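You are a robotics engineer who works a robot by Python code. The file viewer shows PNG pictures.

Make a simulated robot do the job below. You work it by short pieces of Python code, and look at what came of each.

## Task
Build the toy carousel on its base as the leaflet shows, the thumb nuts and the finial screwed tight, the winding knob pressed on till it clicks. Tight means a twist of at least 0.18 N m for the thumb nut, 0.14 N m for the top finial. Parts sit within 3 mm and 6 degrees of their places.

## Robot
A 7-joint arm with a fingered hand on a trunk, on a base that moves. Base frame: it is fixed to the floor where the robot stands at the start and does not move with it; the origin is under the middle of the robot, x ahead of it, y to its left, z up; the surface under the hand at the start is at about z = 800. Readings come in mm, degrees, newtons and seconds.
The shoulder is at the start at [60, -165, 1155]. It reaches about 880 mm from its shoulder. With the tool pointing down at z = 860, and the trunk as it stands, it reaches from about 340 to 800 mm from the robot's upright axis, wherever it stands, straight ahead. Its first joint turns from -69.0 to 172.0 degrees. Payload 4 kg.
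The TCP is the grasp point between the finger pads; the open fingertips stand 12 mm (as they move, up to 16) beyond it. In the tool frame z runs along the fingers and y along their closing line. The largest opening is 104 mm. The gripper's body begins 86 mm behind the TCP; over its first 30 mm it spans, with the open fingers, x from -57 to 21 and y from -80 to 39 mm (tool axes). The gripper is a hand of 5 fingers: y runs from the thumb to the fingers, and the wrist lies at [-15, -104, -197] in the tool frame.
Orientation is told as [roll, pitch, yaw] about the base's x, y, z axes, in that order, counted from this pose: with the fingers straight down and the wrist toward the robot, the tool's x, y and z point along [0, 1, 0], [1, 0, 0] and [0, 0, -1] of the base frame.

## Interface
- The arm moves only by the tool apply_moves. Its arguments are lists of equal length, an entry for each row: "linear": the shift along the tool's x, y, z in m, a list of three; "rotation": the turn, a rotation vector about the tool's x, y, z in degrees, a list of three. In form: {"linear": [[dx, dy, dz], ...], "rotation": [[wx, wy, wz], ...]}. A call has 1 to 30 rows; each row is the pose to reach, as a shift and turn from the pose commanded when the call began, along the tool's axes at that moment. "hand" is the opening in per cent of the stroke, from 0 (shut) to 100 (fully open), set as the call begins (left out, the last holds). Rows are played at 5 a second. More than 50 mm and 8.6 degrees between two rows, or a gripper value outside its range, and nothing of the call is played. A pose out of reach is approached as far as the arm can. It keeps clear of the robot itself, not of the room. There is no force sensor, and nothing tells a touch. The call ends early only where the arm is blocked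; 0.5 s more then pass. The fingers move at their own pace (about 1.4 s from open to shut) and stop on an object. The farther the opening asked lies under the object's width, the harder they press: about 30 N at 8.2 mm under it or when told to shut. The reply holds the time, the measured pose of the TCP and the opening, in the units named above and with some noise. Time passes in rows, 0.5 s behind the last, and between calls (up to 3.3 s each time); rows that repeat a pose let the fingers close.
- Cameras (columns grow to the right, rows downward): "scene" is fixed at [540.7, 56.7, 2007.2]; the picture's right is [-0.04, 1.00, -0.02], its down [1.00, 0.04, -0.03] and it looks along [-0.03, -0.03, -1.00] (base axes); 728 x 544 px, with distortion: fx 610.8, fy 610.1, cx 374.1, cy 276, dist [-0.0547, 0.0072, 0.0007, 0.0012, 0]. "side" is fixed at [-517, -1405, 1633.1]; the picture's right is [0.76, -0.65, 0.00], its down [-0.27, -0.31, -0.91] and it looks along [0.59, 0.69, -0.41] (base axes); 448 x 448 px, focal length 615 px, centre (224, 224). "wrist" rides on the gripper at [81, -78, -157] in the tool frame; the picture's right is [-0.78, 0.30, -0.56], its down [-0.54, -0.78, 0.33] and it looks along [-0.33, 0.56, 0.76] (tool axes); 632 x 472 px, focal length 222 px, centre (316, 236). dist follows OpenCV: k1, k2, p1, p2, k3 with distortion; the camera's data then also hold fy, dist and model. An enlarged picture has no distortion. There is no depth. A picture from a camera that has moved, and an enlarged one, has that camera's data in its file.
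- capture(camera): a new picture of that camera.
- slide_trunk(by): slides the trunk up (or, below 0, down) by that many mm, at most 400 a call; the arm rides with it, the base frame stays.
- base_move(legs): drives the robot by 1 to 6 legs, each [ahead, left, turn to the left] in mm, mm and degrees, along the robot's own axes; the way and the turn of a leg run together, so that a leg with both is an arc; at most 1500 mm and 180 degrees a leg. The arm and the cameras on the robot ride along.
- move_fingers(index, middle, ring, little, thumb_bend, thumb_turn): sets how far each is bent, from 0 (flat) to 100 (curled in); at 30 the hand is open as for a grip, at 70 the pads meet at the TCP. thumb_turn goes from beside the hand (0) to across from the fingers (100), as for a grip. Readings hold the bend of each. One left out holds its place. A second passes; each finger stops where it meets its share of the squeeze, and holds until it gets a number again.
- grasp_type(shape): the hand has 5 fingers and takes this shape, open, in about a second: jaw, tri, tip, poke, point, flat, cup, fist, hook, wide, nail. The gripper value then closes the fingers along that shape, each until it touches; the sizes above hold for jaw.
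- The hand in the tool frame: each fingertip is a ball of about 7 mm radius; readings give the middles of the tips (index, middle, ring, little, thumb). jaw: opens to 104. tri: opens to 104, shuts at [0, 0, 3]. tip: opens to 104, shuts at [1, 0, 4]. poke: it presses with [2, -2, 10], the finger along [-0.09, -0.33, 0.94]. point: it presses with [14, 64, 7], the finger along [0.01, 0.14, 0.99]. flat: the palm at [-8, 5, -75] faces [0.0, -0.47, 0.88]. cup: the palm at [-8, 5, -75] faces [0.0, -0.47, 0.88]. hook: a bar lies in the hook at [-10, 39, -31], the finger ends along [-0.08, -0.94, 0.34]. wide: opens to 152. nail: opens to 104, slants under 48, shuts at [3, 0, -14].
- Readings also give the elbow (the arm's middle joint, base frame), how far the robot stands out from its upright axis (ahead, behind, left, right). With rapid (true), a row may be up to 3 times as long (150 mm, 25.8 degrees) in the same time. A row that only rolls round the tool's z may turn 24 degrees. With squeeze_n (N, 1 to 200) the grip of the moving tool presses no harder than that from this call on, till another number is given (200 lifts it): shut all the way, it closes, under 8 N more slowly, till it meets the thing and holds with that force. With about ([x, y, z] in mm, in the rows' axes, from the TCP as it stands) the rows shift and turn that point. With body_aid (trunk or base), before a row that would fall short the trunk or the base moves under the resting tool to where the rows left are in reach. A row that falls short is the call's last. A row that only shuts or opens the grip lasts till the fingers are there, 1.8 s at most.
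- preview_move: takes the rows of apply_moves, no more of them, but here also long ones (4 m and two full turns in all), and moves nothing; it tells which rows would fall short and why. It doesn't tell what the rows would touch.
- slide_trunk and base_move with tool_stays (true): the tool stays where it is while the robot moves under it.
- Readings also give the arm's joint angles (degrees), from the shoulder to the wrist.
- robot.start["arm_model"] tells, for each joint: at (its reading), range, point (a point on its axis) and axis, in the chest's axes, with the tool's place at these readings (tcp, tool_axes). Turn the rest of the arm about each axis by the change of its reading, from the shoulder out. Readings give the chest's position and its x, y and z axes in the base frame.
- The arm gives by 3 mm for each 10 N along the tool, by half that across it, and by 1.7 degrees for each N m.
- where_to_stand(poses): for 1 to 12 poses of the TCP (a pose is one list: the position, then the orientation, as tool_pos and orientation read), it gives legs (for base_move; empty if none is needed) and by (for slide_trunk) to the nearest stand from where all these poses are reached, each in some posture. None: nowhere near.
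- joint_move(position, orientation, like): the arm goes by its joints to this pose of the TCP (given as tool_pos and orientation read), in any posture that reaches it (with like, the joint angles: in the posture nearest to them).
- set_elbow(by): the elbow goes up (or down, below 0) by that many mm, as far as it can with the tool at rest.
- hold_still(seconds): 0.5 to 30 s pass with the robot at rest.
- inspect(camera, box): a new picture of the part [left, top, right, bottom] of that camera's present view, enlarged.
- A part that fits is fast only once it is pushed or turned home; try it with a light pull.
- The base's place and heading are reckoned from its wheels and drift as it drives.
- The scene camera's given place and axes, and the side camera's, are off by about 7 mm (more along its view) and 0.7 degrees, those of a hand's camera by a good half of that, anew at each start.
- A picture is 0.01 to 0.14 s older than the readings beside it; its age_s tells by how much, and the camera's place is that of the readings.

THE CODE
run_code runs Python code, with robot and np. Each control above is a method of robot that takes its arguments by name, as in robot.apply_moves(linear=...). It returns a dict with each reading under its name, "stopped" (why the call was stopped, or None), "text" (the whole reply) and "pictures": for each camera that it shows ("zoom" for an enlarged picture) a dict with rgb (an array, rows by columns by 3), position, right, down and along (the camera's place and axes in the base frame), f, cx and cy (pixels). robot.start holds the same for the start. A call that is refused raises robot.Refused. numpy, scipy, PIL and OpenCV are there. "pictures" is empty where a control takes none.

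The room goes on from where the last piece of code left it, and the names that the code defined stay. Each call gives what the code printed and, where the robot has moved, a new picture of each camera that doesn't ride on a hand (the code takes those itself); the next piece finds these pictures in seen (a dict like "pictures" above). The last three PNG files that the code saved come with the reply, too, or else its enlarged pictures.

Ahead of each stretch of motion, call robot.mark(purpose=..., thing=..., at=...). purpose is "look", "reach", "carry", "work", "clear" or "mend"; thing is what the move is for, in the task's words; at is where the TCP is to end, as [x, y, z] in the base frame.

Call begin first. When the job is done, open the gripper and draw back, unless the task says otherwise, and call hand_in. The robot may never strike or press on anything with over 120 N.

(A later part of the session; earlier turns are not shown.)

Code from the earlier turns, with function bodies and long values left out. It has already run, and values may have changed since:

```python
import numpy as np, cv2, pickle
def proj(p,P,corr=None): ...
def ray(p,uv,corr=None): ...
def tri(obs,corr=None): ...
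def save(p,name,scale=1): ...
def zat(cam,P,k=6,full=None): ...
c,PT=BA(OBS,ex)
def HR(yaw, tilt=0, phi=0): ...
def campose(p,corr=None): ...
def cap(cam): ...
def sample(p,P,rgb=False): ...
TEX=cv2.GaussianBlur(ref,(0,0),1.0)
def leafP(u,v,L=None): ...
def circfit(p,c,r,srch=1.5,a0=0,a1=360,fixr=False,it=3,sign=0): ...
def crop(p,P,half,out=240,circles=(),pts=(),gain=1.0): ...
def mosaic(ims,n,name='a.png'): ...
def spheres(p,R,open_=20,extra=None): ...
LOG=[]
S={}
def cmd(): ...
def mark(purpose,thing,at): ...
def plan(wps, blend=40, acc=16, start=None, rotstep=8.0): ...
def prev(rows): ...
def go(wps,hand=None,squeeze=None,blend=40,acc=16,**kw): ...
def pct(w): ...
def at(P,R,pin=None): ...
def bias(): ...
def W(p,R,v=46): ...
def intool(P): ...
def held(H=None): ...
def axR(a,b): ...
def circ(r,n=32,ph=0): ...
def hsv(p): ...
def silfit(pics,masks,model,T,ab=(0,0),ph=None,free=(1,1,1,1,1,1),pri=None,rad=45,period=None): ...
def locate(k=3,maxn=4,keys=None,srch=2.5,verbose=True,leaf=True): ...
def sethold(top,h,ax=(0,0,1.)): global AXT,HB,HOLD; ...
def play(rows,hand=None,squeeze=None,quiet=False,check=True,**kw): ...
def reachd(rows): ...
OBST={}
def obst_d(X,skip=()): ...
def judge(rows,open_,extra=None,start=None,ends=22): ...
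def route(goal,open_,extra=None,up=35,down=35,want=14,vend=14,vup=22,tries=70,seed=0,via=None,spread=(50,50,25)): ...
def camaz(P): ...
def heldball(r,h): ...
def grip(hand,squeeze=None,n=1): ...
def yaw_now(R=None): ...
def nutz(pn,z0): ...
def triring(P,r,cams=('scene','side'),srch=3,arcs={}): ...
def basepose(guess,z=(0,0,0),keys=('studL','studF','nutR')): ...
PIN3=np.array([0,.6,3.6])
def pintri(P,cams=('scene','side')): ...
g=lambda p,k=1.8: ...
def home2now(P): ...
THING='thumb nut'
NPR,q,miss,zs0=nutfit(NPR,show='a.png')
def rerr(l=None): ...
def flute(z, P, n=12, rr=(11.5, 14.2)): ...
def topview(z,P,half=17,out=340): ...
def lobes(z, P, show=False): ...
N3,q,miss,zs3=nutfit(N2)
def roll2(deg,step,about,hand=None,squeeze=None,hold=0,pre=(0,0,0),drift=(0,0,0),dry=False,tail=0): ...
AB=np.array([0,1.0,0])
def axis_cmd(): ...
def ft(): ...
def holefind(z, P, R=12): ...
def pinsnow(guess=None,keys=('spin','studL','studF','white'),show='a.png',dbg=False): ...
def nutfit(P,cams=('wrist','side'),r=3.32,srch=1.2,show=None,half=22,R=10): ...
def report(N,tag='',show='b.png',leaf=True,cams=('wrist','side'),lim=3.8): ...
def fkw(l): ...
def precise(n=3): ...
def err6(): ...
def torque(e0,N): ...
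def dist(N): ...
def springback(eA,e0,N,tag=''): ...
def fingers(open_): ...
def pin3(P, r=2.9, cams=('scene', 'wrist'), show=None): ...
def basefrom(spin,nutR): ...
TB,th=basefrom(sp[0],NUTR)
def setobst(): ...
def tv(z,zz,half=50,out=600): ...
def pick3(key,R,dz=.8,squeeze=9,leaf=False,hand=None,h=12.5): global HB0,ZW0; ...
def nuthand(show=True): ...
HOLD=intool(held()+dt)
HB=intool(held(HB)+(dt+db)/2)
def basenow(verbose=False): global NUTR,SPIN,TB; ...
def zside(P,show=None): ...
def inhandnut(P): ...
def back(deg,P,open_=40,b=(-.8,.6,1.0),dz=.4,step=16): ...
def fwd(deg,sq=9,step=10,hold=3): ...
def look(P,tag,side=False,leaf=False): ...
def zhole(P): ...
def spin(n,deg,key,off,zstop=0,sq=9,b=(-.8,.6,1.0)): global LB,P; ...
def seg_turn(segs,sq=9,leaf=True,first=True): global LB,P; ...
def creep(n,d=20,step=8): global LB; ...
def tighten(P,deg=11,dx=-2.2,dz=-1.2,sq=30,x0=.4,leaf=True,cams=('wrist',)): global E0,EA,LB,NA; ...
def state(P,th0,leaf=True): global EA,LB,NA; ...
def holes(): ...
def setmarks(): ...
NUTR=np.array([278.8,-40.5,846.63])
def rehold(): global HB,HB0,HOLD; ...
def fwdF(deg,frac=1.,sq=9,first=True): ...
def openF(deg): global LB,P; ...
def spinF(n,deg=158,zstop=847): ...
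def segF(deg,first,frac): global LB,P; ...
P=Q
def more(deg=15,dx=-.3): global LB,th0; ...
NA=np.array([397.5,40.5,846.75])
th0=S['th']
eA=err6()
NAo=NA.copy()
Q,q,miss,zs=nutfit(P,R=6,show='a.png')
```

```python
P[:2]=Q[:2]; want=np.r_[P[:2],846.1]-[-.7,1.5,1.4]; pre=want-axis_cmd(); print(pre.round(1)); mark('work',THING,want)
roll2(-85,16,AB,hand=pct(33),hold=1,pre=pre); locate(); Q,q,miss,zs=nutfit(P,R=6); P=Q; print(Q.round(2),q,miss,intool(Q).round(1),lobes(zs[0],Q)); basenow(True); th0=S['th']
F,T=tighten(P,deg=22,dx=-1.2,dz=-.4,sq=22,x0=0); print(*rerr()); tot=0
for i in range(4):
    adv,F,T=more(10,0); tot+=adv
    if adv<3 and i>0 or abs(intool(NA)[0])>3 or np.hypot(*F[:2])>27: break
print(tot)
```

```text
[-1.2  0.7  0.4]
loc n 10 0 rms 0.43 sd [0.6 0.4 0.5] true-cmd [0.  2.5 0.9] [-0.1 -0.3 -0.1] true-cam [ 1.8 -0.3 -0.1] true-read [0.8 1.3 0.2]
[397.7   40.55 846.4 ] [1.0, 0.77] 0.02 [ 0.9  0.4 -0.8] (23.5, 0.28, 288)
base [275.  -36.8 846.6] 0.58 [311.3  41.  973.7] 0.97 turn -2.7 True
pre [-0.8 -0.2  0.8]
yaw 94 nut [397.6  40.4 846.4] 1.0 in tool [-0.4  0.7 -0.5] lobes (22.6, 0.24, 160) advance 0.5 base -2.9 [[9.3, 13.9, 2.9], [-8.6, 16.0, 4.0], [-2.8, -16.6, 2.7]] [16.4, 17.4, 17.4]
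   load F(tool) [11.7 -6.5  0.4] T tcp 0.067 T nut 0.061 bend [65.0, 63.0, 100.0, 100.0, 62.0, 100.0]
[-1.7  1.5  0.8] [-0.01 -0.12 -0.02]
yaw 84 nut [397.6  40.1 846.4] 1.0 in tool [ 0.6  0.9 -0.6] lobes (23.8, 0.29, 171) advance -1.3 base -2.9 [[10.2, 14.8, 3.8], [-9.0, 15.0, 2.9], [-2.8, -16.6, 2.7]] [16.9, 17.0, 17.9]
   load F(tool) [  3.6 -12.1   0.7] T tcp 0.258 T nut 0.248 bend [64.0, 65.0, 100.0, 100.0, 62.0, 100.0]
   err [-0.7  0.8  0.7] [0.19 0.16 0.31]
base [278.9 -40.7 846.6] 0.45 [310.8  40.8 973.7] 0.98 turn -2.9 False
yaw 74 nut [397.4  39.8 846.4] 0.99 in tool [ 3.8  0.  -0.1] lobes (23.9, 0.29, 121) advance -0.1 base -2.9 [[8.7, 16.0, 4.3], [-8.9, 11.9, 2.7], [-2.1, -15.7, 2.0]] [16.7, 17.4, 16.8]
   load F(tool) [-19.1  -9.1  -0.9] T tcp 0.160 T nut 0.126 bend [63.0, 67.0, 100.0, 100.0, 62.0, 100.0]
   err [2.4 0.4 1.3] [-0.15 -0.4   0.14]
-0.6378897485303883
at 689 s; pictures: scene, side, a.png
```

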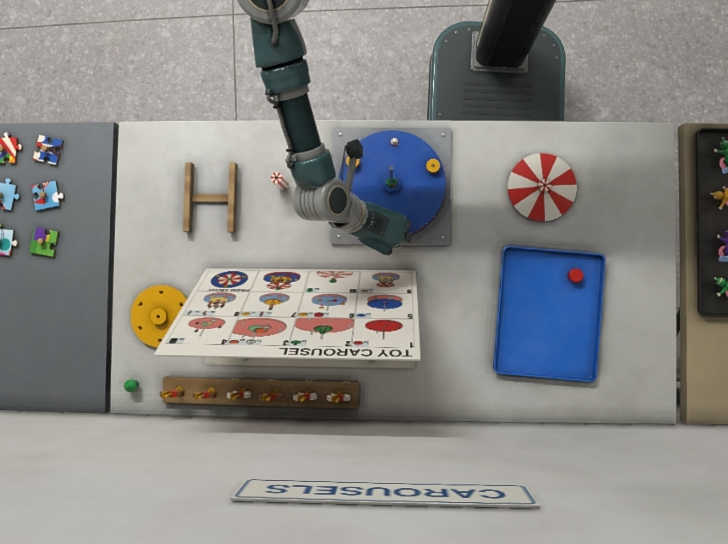

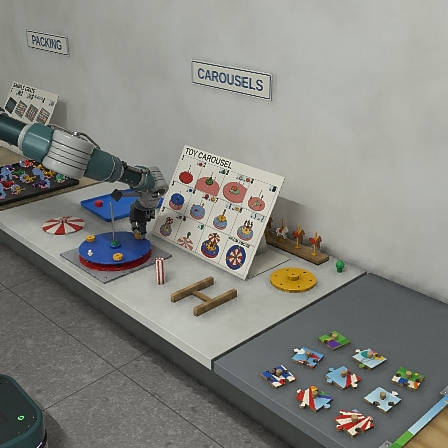

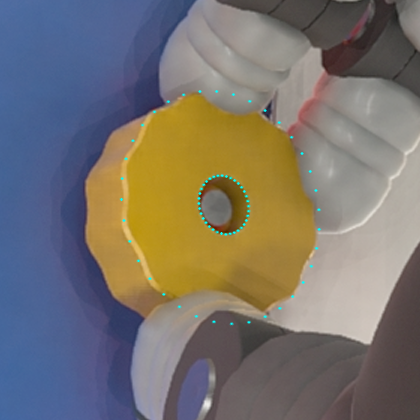

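```python
eA=err6(); NAo=NA.copy(); mark('clear',THING,cmd()[0]); grip(pct(42)); locate(); springback(eA,err6(),NAo)
Q,q,miss,zs=nutfit(P,R=6); print(Q.round(2),q,miss,lobes(zs[0],Q)); NUTF=Q.copy(); basenow(True)
def studdepth(N,cam='wrist'):
    z=zat(cam,N,6); c,sc=holefind(z,N,5); c,_,q=circfit(z,c,3.32,1,fixr=True,it=3); t,R=campose(z); d=c-t; h=np.r_[d[:2],0]/np.linalg.norm(d[:2]); tn=np.linalg.norm(d[:2])/-d[2]
    g=np.linspace(-4.5,4.5,450); U,V=np.meshgrid(g,g); v=np.cross([0,0,1.],h); im=sample(z,c+U[...,None]*h+V[...,None]*v,True); im=(255*(im/255.)**(1/1.8)).astype(np.uint8)
    for x in range(-4,5): cv2.line(im,(225+50*x,220),(225+50*x,230),(0,255,255),1)
    return im,tn,q
imF,tn,q=studdepth(NUTF); print(tn,q); save(imF,'a.png')
```

```text
t 690.9 p [398.4  39.5 844.7] err [-0.1  1.2 -0.4] [-0.   0.1 -0.2] w 41.1 q [60, 62, -89, 77, 124, -47, -81] 
loc n 9 0 rms 0.42 sd [0.2 0.6 0.5] true-cmd [0.  1.6 0.6] [-0.1 -0.  -0.3] true-cam [ 1.3 -1.1 -0.1] true-read [0.2 0.4 0.9]
 spring back: F [15.9 -8.   2.4] torque on the nut 0.245
[397.48  39.8  846.33] [1.0, 0.77] 0.11 (23.3, 0.29, 241)
base [276.2 -38.3 846.6] 0.53 [311.1  40.8 973.7] 0.97 turn -1.4 True
0.694902440406787 1.0
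at 691 s; pictures: scene, side, a.png
```

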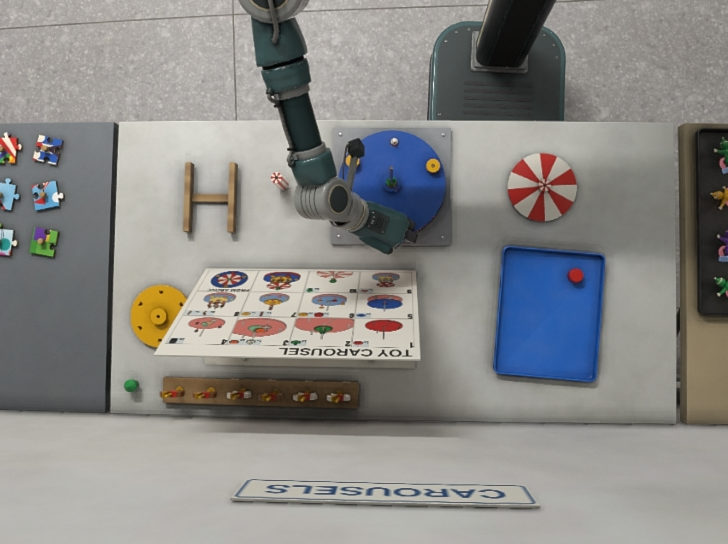

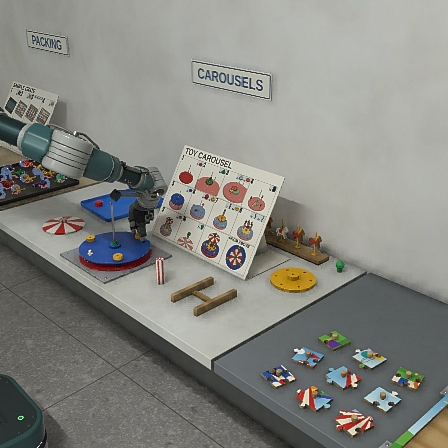

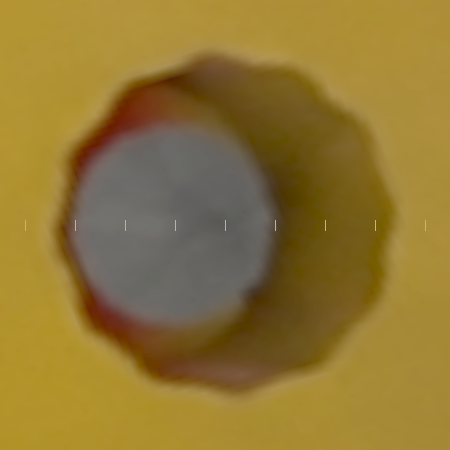

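```python
def sdepth(z,N):
    c,sc=holefind(z,np.array(N,float),6); c,_,q=circfit(z,c,3.32,1,fixr=True,it=3); t,R=campose(z); d=c-t; h=np.r_[d[:2],0]/np.linalg.norm(d[:2]); tn=np.linalg.norm(d[:2])/-d[2]
    rgb=z['rgb'].astype(np.float32); g=np.clip(255*(rgb[...,2]+4)/(rgb[...,0]+4),0,255).astype(np.uint8); zz=dict(z,rgb=np.dstack([g]*3)); zz.pop('_g',None); a=np.degrees(np.arctan2(h[1],h[0]))
    c2,r2,q2=circfit(zz,c-h*1.5*tn,2.03,.8,a0=a-120,a1=a+120,it=4); off=(c-c2)@h
    g=np.linspace(-4.5,4.5,300); U,V=np.meshgrid(g,g); v=np.cross([0,0,1.],h); im=sample(z,c+U[...,None]*h+V[...,None]*v,True); im=(255*(im/255.)**(1/1.8)).astype(np.uint8)
    cv2.circle(im,(int(150-off*33.3),int(150+((c2-c)@v)*33.3)),int(r2*33.3),(0,255,255),1)
    print('tan %.2f'%tn,'q %.2f %.2f'%(q,q2),'r %.2f'%r2,'side %.2f'%((c2-c)@v),'depth %.2f'%(off/tn),'far edge depth %.2f'%((off-r2+2.03)/tn)); return im
ims=[sdepth(zat('wrist',NUTF,6),NUTF)]
TBL=TB(np.array([271.7,115.8,846.47]))
ims.append(sdepth(zat('wrist',TBL,6),TBL))
ims.append(sdepth(zs0[0],NPR)); ims.append(sdepth(zs3[0],N3))
mosaic(ims,4)
```

```text
tan 0.69 q 1.00 1.00 r 1.99 side 0.00 depth 1.42 far edge depth 1.47
tan 0.85 q 1.00 0.86 r 2.11 side 0.04 depth 1.70 far edge depth 1.61
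tan 0.71 q 1.00 0.91 r 2.10 side -0.01 depth 2.01 far edge depth 1.92
tan 0.71 q 1.00 0.87 r 2.22 side -0.17 depth 1.93 far edge depth 1.65
at 691 s; pictures: a.png
```

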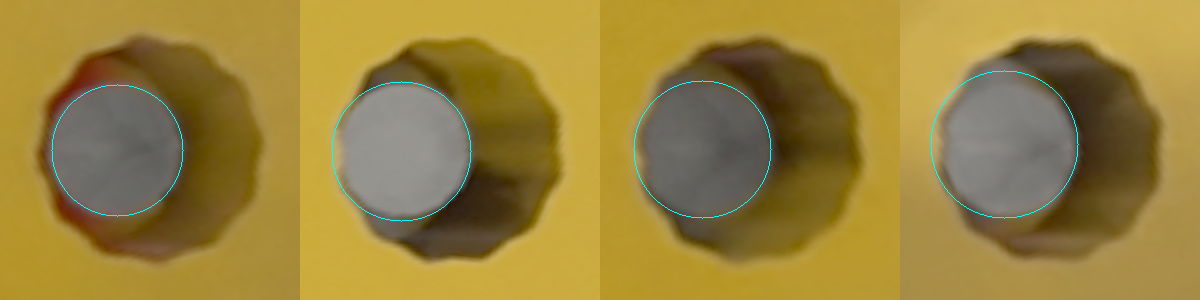

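```python
K=PT['knob']; WS=TB(np.array([230.55,36.1,846.6]))
ims=[crop(zat('scene',K,6),K,22,400,gain=1.3),crop(zat('side',K,6),K-[0,0,7],22,400,gain=1.3),crop(zat('scene',WS,6),WS,16,400,gain=1.1),crop(zat('side',WS,6),WS-[0,0,6],16,400,gain=1.1)]
f=cap('wrist'); print(proj(f,K),proj(f,WS))
ims+=[crop(zat('wrist',K,6),K-[0,0,7],22,400,gain=1.3)]
u=proj(f,WS)
if 0<u[0]<632 and 0<u[1]<472: ims+=[crop(zat('wrist',WS,6),WS-[0,0,6],16,400,gain=1.1)]
mosaic(ims,3,'a.png')
print(TEX.shape); 
z=zat('side',leafP(160,150),6); save(z,'b.png',2)
```

```text
[354.27  87.08] [ 24.61 206.5 ]
(756, 1052)
at 691 s; pictures: a.png, b.png
```

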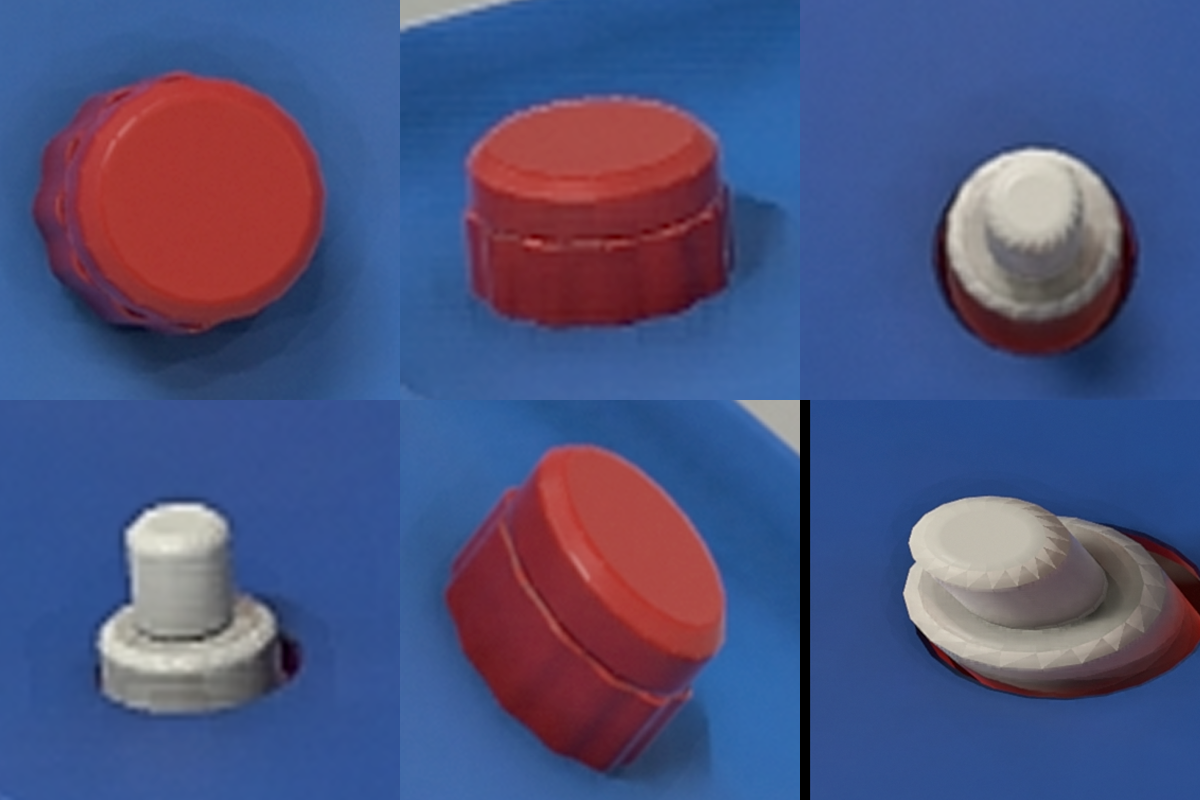

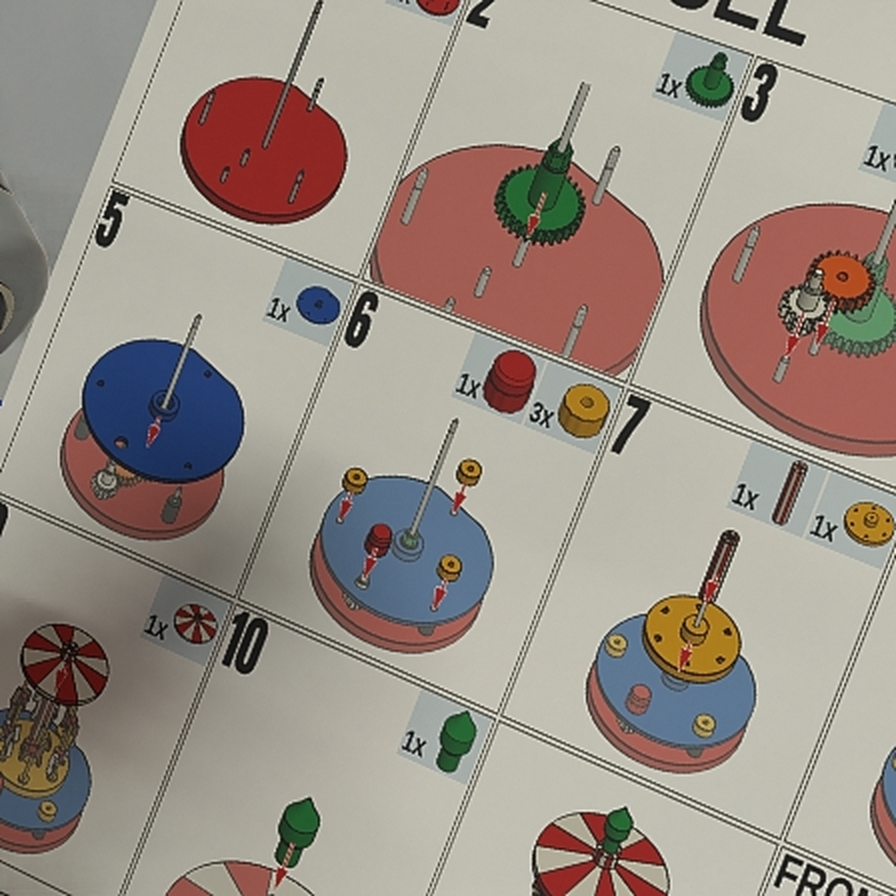

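```python
def redmask(p):
    h,s,v=hsv(p); r=p['rgb'].astype(int); fg=(r[...,0]>r[...,2]*1.15+5)&(r[...,0]>r[...,1]*1.5); bg=(r[...,2]>r[...,0]*1.3); return fg,bg
KM=[(circ(12.2,48),0,-.1),(circ(13.7,48),-1.5,-7.),(circ(14.45,48),-7.,-16.)]
pics=[zat(c,K-[0,0,7],6) for c in('scene','side','wrist')]
for H in(15.,16.,17.):
    KM[2]=(circ(14.45,48),-7.,-H); x,cst,ims=silfit(pics,[redmask(p) for p in pics],KM,K+[0,0,.5],free=(1,1,1,0,0,0),rad=26); print(H,x[:3].round(2),round(cst,1))
KM[2]=(circ(14.45,48),-7.,-16); x,cst,ims=silfit(pics,[redmask(p) for p in pics],KM,K+[0,0,.5],free=(1,1,1,0,0,0),rad=26); mosaic(ims,3); PT['knob']=x[:3].copy()
setobst(); OBST['studL']=(TBL,13.3); OBST.pop('studF'); ob=OBST.pop('knob'); dk=OBST.pop('deck')
R=HR(0); S['bias']=(np.array([0,1.,1.0]),np.eye(3)); w=W(at(PT['knob']+[0,0,-5.5+22],R,PIN3),R)
rows=route(w,44,up=32,down=25,via=(430,200,895,.4),tries=100,want=30,spread=(30,40,20)); print(prev(rows)); OBST['deck']=dk; OBST['studF']=(NUTF,13.3)
for p,R_ in rows: 
    d=obst_d(spheres(p,R_,44)); k=min(d,key=d.get); print(p.round(),round(yaw_now(R_)),k,round(d[k]),'spin',round(d['spin']),'leaf',round(d['leaf']))
```

```text
15.0 [471.21 409.53 820.76] 28.8
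16.0 [471.22 409.51 821.25] 31.3
17.0 [471.24 409.54 821.77] 60.1
route 14 via [431.2 174.8 872.    0.3] ((47.4, 'spin'), 468, 540)
every row is in reach
[399.  38. 857.] 74 studF 9 spin 56 leaf 59
[400.  46. 875.] 72 studF 20 spin 59 leaf 66
[410.  84. 875.] 66 studF 18 spin 47 leaf 56
[420. 128. 874.] 59 deck 30 spin 64 leaf 53
[429. 170. 872.] 53 deck 48 spin 81 leaf 69
[436. 205. 871.] 45 deck 74 spin 102 leaf 89
[442. 239. 870.] 37 roof 92 spin 132 leaf 114
[448. 274. 869.] 30 roof 70 spin 167 leaf 142
[454. 309. 868.] 22 roof 56 spin 206 leaf 171
[460. 344. 867.] 14 roof 52 spin 248 leaf 201
[466. 379. 866.] 6 roof 58 spin 292 leaf 231
[470. 404. 863.] 0 roof 69 spin 324 leaf 253
[471. 409. 851.] 0 roof 66 spin 327 leaf 256
[471. 409. 840.] 0 roof 63 spin 326 leaf 256
at 691 s; pictures: scene, side, a.png
```

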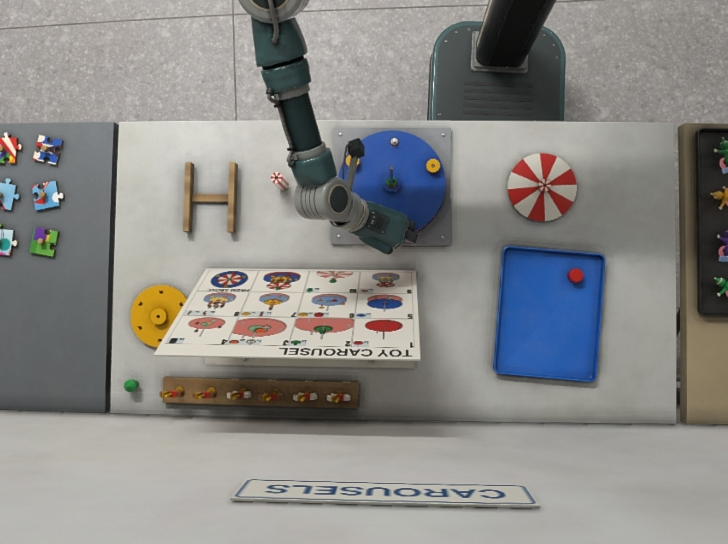

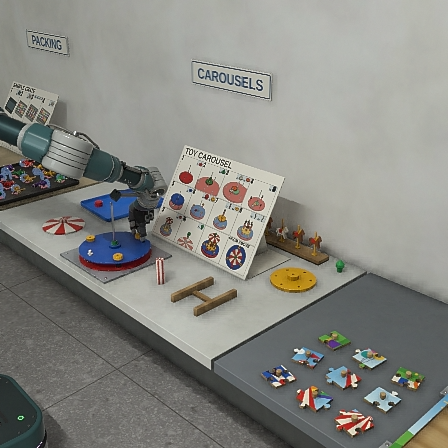

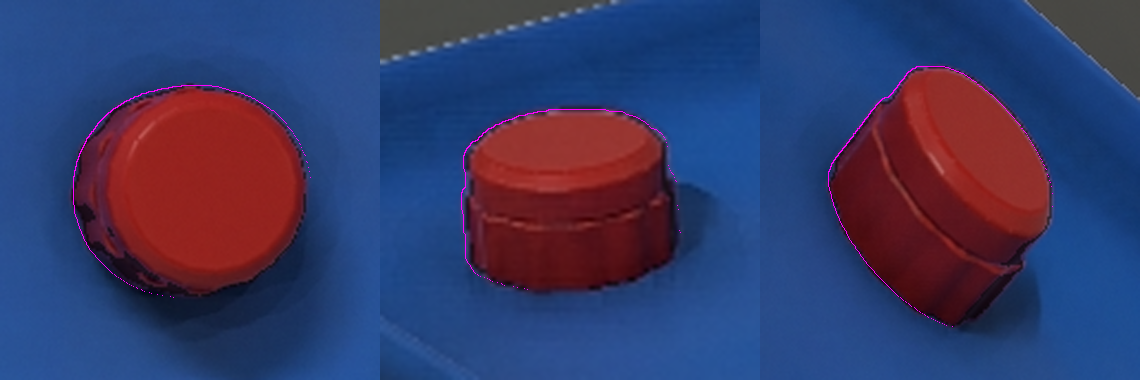

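```python
KM[2]=(circ(14.45,48),-7.,-15.4); PT['knob']=np.array([471.2,409.5,821.0]); THING='winding knob'
mark('reach','winding knob',w[0]); play(rows+[rows[-1]],hand=pct(44)); print(locate(),S['r']['elbow'])
def knobfit(K,cams=('wrist',),free=(1,1,0,0,0,0),show='a.png',bgall=False):
    pics=[zat(c,K-[0,0,7],5 if c=='wrist' else 6) for c in cams]; x,cst,ims=silfit(pics,[redmask(p) for p in pics],KM,K,free=free,rad=26)
    if show: mosaic(ims,len(ims),show)
    return x,cst,pics
x,cst,pics=knobfit(PT['knob']); print(x[:3]-PT['knob'],cst,intool(x[:3]).round(1))
c,rr,q=circfit(pics[0],x[:3],11.6,1.2,it=4); print(c-x[:3],rr,q)
```

```text
t 694.9 p [471.8 406.  841.4] err [ 1.2 -2.5  1. ] [-0.   0.3  0.1] w 42.4 q [57, 14, -87, 80, 22, -70, 79] 
loc n 0 0 rms 0.00 sd [0.9 0.9 0.9] true-cmd [ 0.7 -1.9  2.1] [-0.1  0.2 -0. ] true-cam [0. 0. 0.] true-read [-0.5  0.6  1.1]
{} [237.7, 103.8, 1105.7]
[ 0.32 -0.4   0.  ] 5.239001906158418 [ 2.5  0.3 21.4]
[ 0.53 -0.25  0.  ] 12.023752360418621 0.7
at 695 s; pictures: scene, side, a.png
```

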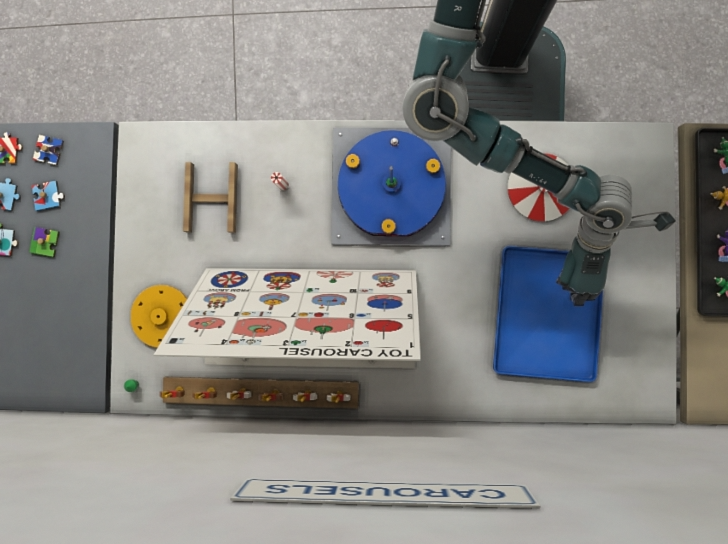

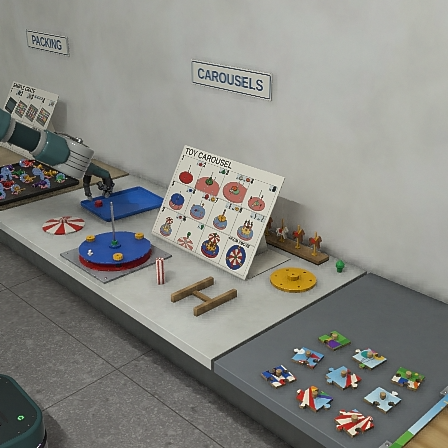

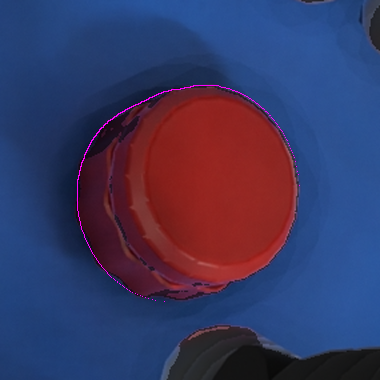

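```python
basenow(True); WS=TB(np.array([230.55,36.1,846.6])); 
def shaftfit(WS,cams=('scene','side'),show='b.png'):
    pics=[zat(c,WS-[0,0,4],6) for c in cams]; ms=[]
    for p in pics:
        r=p['rgb'].astype(int); h,s,v=hsv(p); ms.append(((s<70)&(v>70),(s>120)))
    M=[(circ(2.7,32),0,-.1),(circ(3.6,32),-.6,-.7),(circ(4.0,32),-1.4,-9),(circ(7.0,32),-9.6,-13)]
    x,cst,ims=silfit(pics,ms,M,WS,free=(1,1,1,0,0,0),rad=13); mosaic(ims,len(ims),show); return x[:3],cst
WS,cst=shaftfit(WS); print(WS.round(2),cst)
K=x[:3].copy(); R=HR(0); b=bias(); S['bias']=(b[0]*[.6,.6,.7],np.eye(3)); w=W(K+[0,0,-1.3]-R@np.array([0,.5,0]),R,8); mark('reach','winding knob',w[0]); go([w],acc=5,quiet=True)
x,cst,pics=knobfit(K); it=intool(x[:3]); print(it.round(1),cst)
if abs(it[0])<2 and abs(it[1])<3 and -3<it[2]<.8:
    grip(0,12); x,cst,pics=knobfit(x[:3]); sethold(x[:3],15.4); print(HOLD.round(1),cst,ft())
```

```text
base [274.  -36.8 846.6] 0.61 [311.1  40.8 973.7] 0.98 turn -3.2 True
[230.27  41.86 846.63] 0.6364419488426531
[-1.1  0.2 -2.4] 4.735964476684591
t 697.3 p [471.9 409.2 817.4] err [ 1.3 -1.1 -0.8] [-0.   0.3  0.1] w 20.4 q [56, 12, -88, 76, 21, -67, 80] 
[-1.5  0.4 -2. ] 3.2074861049854144 [[9.0, 17.0, 3.6], [-8.5, 18.6, 3.8], [-0.2, -17.4, 3.1]]
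at 697 s; pictures: scene, side, b.png, a.png
```

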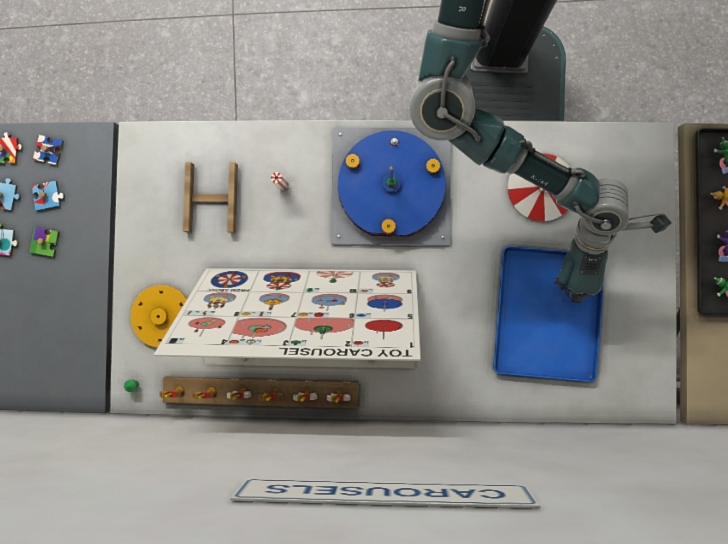

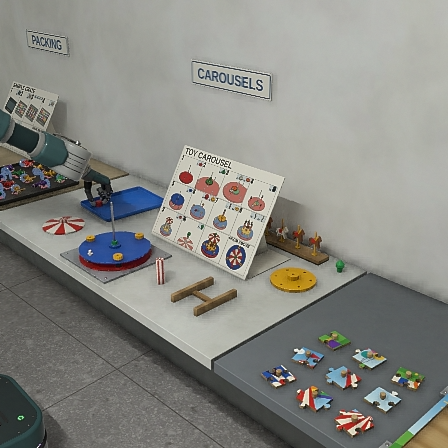

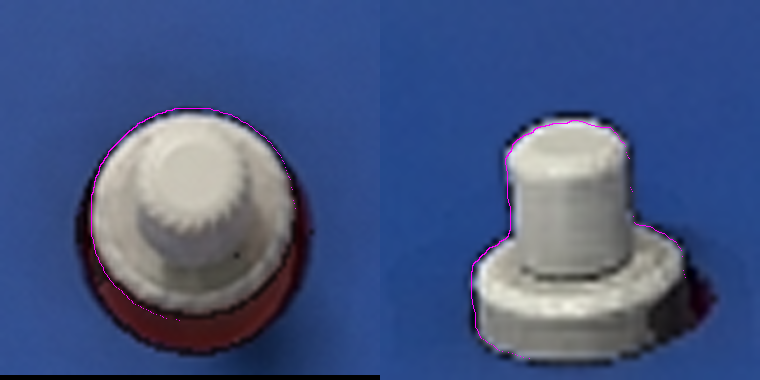

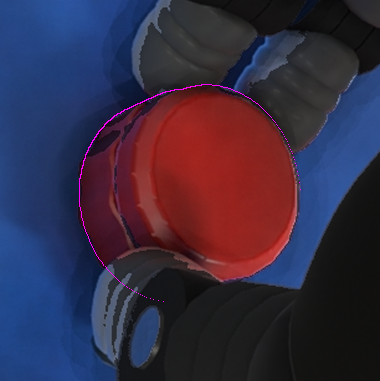

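```python
setobst(); OBST['studL']=(TB(np.array([271.7,115.8,846.5])),13.3); OBST['studF']=(TB(np.array([397,43,846.5])),13.3); OBST.pop('white'); OBST.pop('knob',None)
R=HR(-25); S['bias']=(np.array([-1.2,.8,1.0]),np.eye(3)); w=W(WS+[0,0,4.5]-R@HB,R); cp,cR=cmd(); ex_=heldball(14,15.4)
rows=plan([(cp+[0,0,50],cR,16),(np.array([262,185,898.]),HR(-14)),(w[0]+[0,0,22],w[1]),(w[0],w[1],9)],blend=[30,110,14])
print(judge(rows,22,ex_),prev(rows))
for p,R_ in rows: 
    d=obst_d(spheres(p,R_,22,ex_)); k=min(d,key=d.get); print(p.round(),round(yaw_now(R_)),k,round(d[k]),'spin',round(d['spin']),reachd([(p,R_)])[0])
```

```text
((27.2, 'spin'), 275, 536, np.float64(509.00954606901513)) every row is in reach
[471. 410. 830.] 0 roof 68 spin 326 536
[471. 410. 845.] 0 roof 74 spin 328 528
[468. 407. 860.] 0 roof 76 spin 326 518
[456. 395. 870.] -1 roof 67 spin 311 500
[429. 366. 874.] -3 roof 45 spin 276 466
[399. 333. 878.] -5 roof 35 spin 239 429
[369. 301. 883.] -7 roof 37 spin 204 393
[339. 268. 887.] -9 roof 43 spin 169 358
[309. 236. 891.] -11 roof 59 spin 133 326
[282. 201. 894.] -13 deck 65 spin 97 298
[262. 162. 895.] -16 studL 38 spin 66 281
[248. 120. 892.] -19 studL 29 spin 47 275
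[239.  79. 889.] -22 spin 31 spin 31 278
[234.  52. 886.] -24 spin 27 spin 27 283
[232.  43. 880.] -25 deck 27 spin 29 289
[232.  43. 871.] -25 deck 18 spin 29 296
[232.  43. 864.] -25 deck 10 spin 29 302
at 697 s; pictures: scene, side
```

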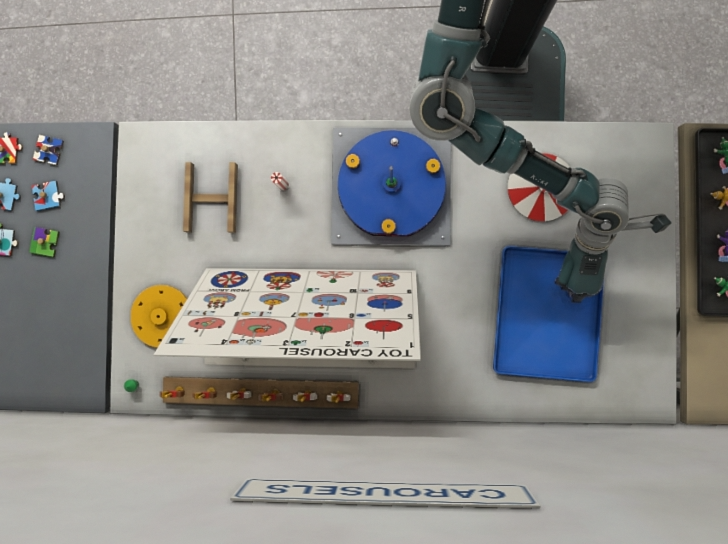

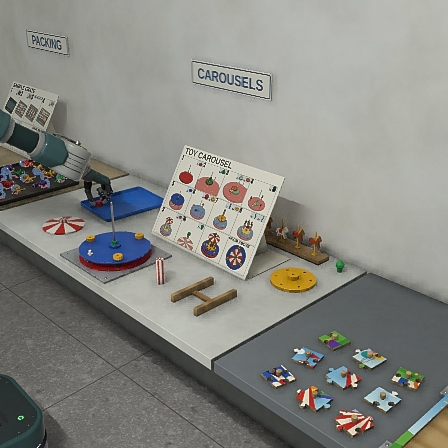

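```python
mark('carry','winding knob',w[0]); play(rows+[rows[-1]]*2); locate(); print(S['r']['elbow'])
def redmask(p):
    r=p['rgb'].astype(int); fg=(r[...,0]>r[...,2]*1.15+5)&(r[...,0]>r[...,1]*1.6); bg=(r[...,2]>r[...,0]*1.9)&(r[...,2]>50); return fg,bg
x,cst,pics=knobfit(held(),cams=('wrist','side'),free=(1,1,1,1,1,0)); print(x.round(2),cst,(x[:3]-held()).round(2))
bot=x[:3]+axR(x[3],x[4])@np.array([0,0,-15.4]); print('bottom - shaft',(bot-WS).round(2),(held(HB)-WS).round(2))
save(crop(pics[1],WS+[0,0,6],26,520,circles=[(WS,3)],gain=1.3),'b.png')
```

```text
t 701.3 p [232.6  42.4 864.5] err [ 1.  -0.2  1. ] [ 0.   0.1 -0.3] w 19.1 q [39, 80, -91, 133, 4, -68, 108] 
loc n 239 0 rms 0.12 sd [0.2 0.2 0.3] true-cmd [ 0.4 -0.5  1.9] [-0.   0.1 -0.3] true-cam [ 0.  -0.6  0.4] true-read [-0.6 -0.3  0.9]
[3.7, -172.1, 1228.9]
[229.57  38.52 868.57  15.77 -18.16   0.  ] 94.99510439654992 [-2.24 -2.03  1.11]
bottom - shaft [4.04 0.77 7.88] [ 1.57 -1.3   5.43]
at 701 s; pictures: scene, side, a.png, b.png
```

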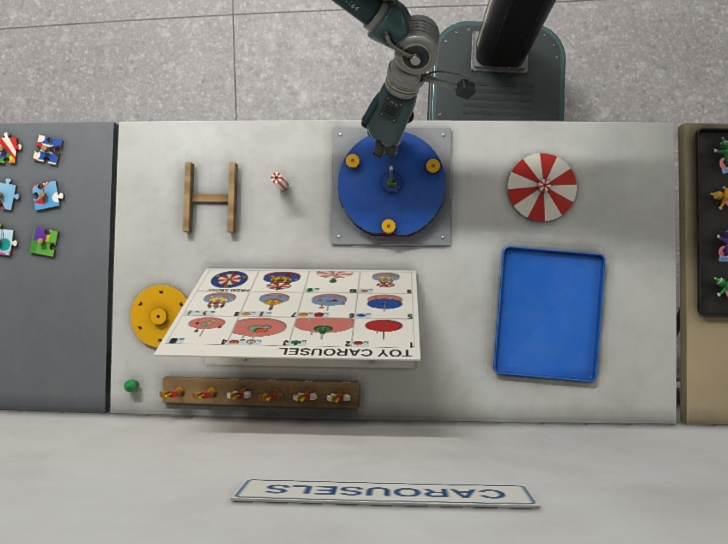

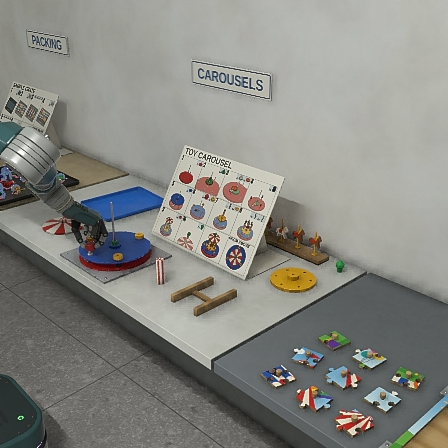

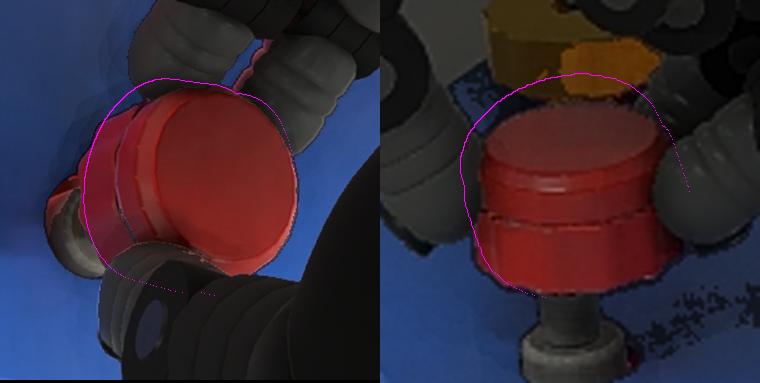

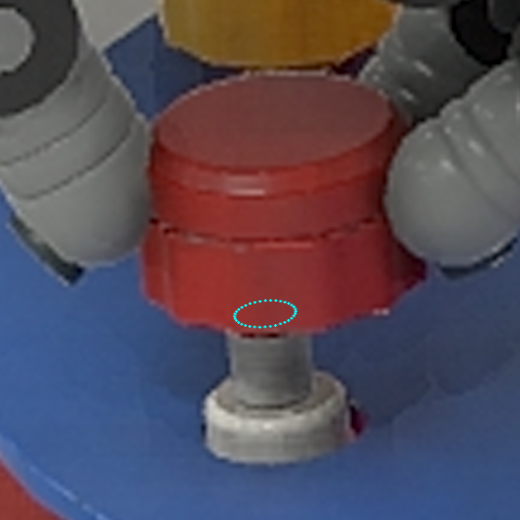

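```python
def knobrings(K,show='a.png',r0=11.95):
    zs=[zat('wrist',K-[0,0,6],5),zat('side',K-[0,0,8],6)]; F=[circfit(z,K,r0,.9,fixr=True,it=4) for z in zs]; top=tri([(z,proj(z,f[0])) for z,f in zip(zs,F)]); miss=max(np.linalg.norm(np.cross(top-campose(z)[0],ray(z,proj(z,f[0]))[1])) for z,f in zip(zs,F))
    t,_=campose(zs[1]); a=np.degrees(np.arctan2(*(t-K)[1::-1])); b=circfit(zs[1],top-[0,0,15.4],14.35,1.2,a0=a-80,a1=a+80,fixr=True,it=4); aw=camaz(K); bw=circfit(zs[0],top-[0,0,15.4],14.35,1.2,a0=aw-65,a1=aw+20,fixr=True,it=4)
    print('top',top.round(2),[round(f[2],2) for f in F],round(miss,2),'bottom by side',(b[0]-top).round(1),round(b[2],2),'by wrist',(bw[0]-top).round(1),round(bw[2],2))
    if show: mosaic([crop(z,top-[0,0,10],25,500,circles=[(top,r0),(top-[0,0,15.4],14.35)],gain=1.4) for z in zs],2,show)
    return top,zs
top,zs=knobrings(held()); print((top-held()).round(2),'top - shaft',(top-WS).round(2))
```

```text
top [231.74  39.9  868.24] [0.68, 0.52] 0.04 bottom by side [ -0.4  -1.8 -15.4] 0.57 by wrist [  0.5   0.4 -15.4] 0.45
[-0.06 -0.66  0.78] top - shaft [ 1.48 -1.97 21.61]
at 701 s; pictures: a.png
```

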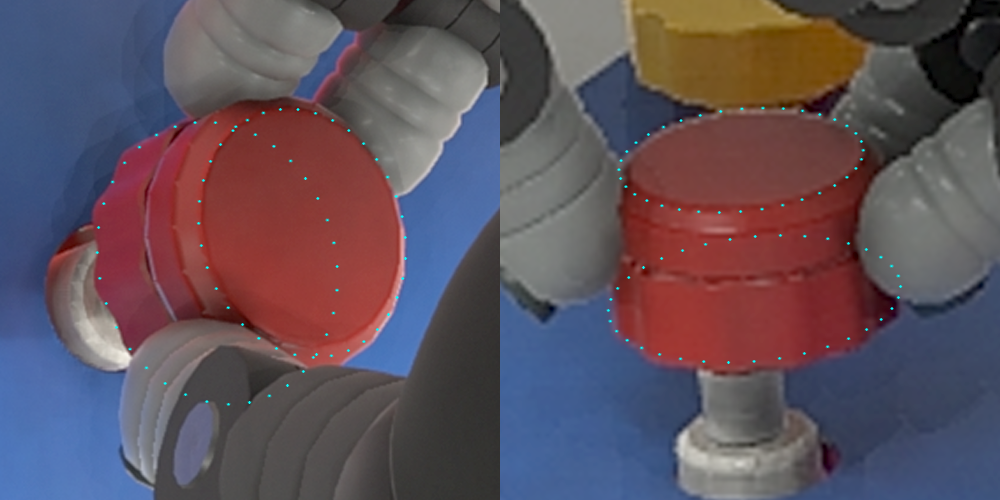

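```python
sethold(top,16.1); e=held(HB)-WS; cp,cR=cmd(); t=cp+np.r_[-e[:2]*.7,-(e[2]-.8)]; mark('carry','winding knob',t-[0,0,9]); play([(cp+(t-cp)*[.7,.7,.4],cR),(t,cR),(t,cR)],quiet=True); locate()
top,zs=knobrings(held()); print((top-held()).round(2),'top - shaft',(top-WS).round(2))
```

```text
loc n 178 0 rms 0.13 sd [0.3 0.2 0.3] true-cmd [1.1 0.5 2.2] [-0.1  0.  -0.2] true-cam [ 1.1 -0.5 -0. ] true-read [-0.4 -1.9  0.7]
top [231.34  42.32 863.79] [0.68, 0.59] 0.03 bottom by side [ -0.4  -1.9 -15.4] 0.6 by wrist [  0.5   0.5 -15.4] 0.52
[-0.07  0.    0.03] top - shaft [ 1.07  0.46 17.16]
at 702 s; pictures: scene, side, a.png
```

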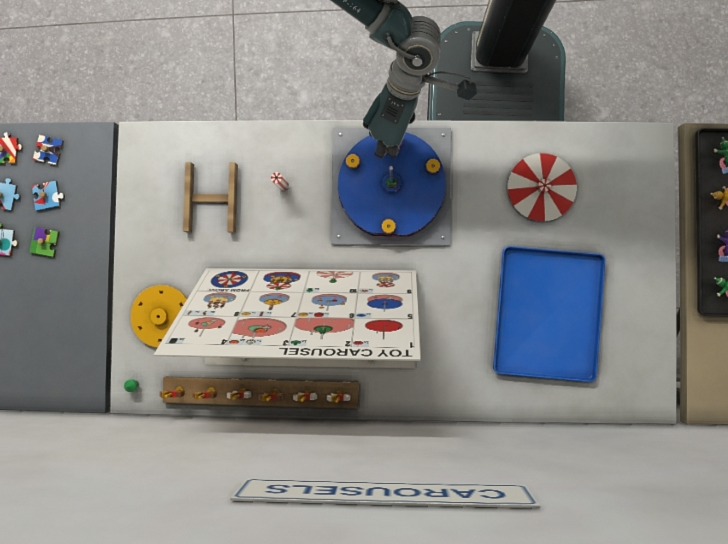

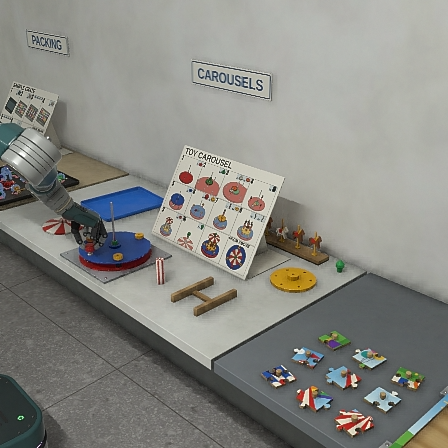

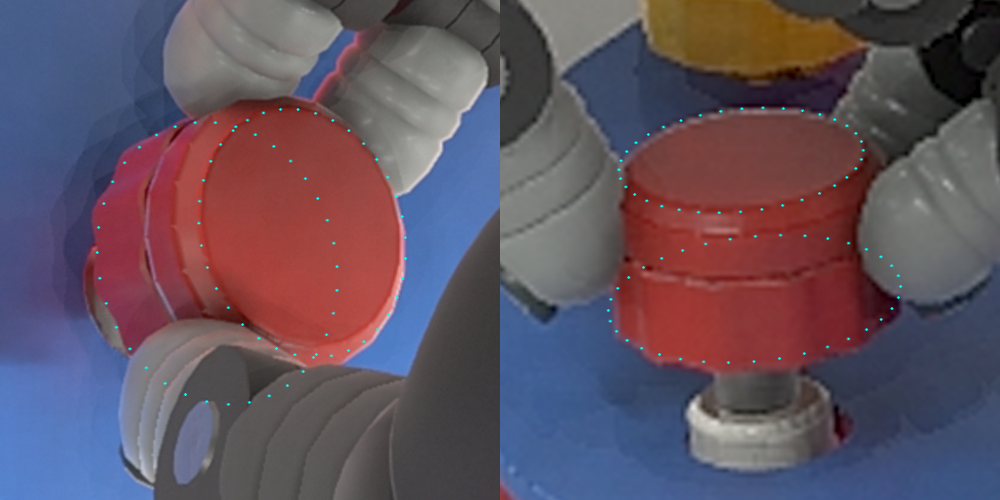

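```python
cp,cR=cmd(); t=cp+[-.8,-.3,-5.5]; play([(cp+(t-cp)*np.array([min(1,3*s)]*2+[s]),cR) for s in(.15,.45,.75,1)],quiet=True); locate()
top,zs=knobrings(held()); print((top-held()).round(2),'top - shaft',(top-WS).round(2),ft())
```

```text
loc n 172 0 rms 0.12 sd [0.3 0.2 0.3] true-cmd [-0.5  0.5  1.7] [-0.1  0.  -0.3] true-cam [-0.1  0.1 -0.9] true-read [-0.1 -1.   0.4]
top [228.67  42.24 857.97] [0.76, 0.48] 0.01 bottom by side [ -0.4  -1.7 -15.4] 0.59 by wrist [  0.6   0.4 -15.4] 0.51
[-0.36  0.24  0.14] top - shaft [-1.6   0.38 11.34] [[8.2, 15.9, 3.5], [-8.2, 18.6, 3.8], [-0.6, -17.2, 3.2]]
at 704 s; pictures: scene, side, a.png
```

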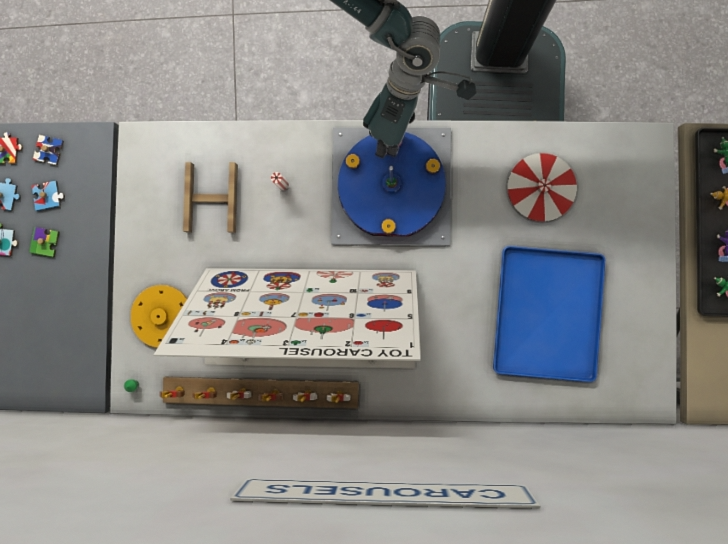

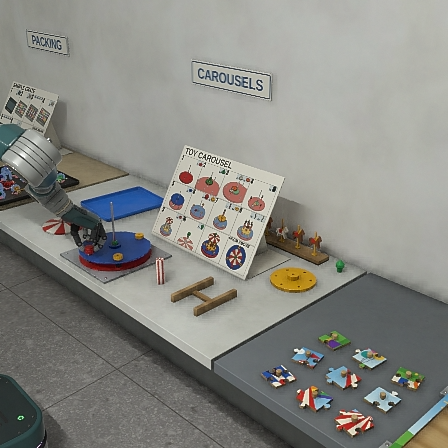

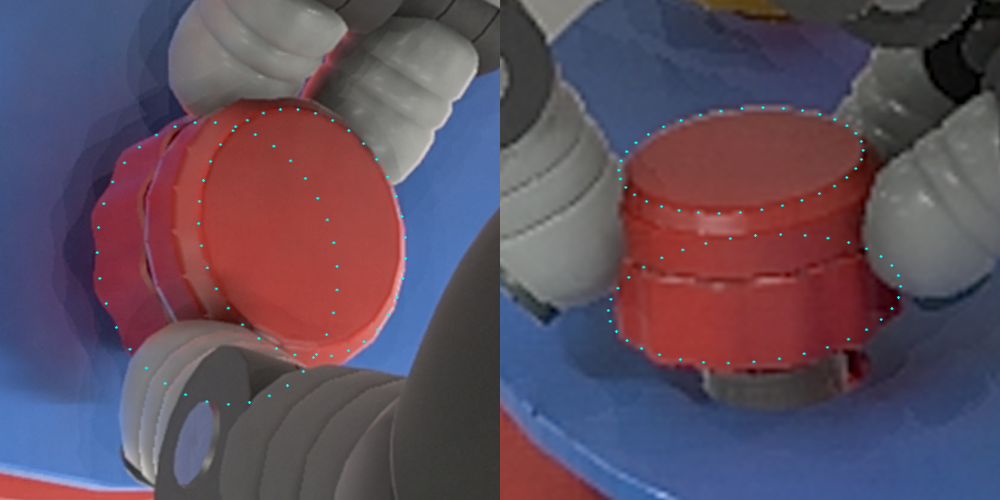

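```python
sethold(top,16.1); cp,cR=cmd(); t=cp+[.9,-.2,-5]; mark('work','winding knob',t); play([(cp+(t-cp)*np.array([min(1,3*s)]*2+[s]),cR) for s in(.15,.45,.75,1)],squeeze=20,hand=0,quiet=True); locate()
top,zs=knobrings(held()); print((top-held()).round(2),'top - shaft',(top-WS).round(2),ft())
```

```text
loc n 167 0 rms 0.13 sd [0.3 0.2 0.3] true-cmd [-0.4  1.1  2.8] [-0.1 -0.2 -0.3] true-cam [ 0.6 -0.2  0.5] true-read [-0.1  0.4  0.6]
top [229.89  42.08 854.71] [0.55, 0.44] 0.27 bottom by side [ -0.5  -1.1 -15.4] 0.6 by wrist [  0.3   0.6 -15.4] 0.48
[ 0.25 -0.52  0.69] top - shaft [-0.38  0.22  8.08] [[8.0, 14.5, 2.6], [-8.9, 16.4, 4.0], [-0.6, -17.2, 3.2]]
at 705 s; pictures: scene, side, a.png
```

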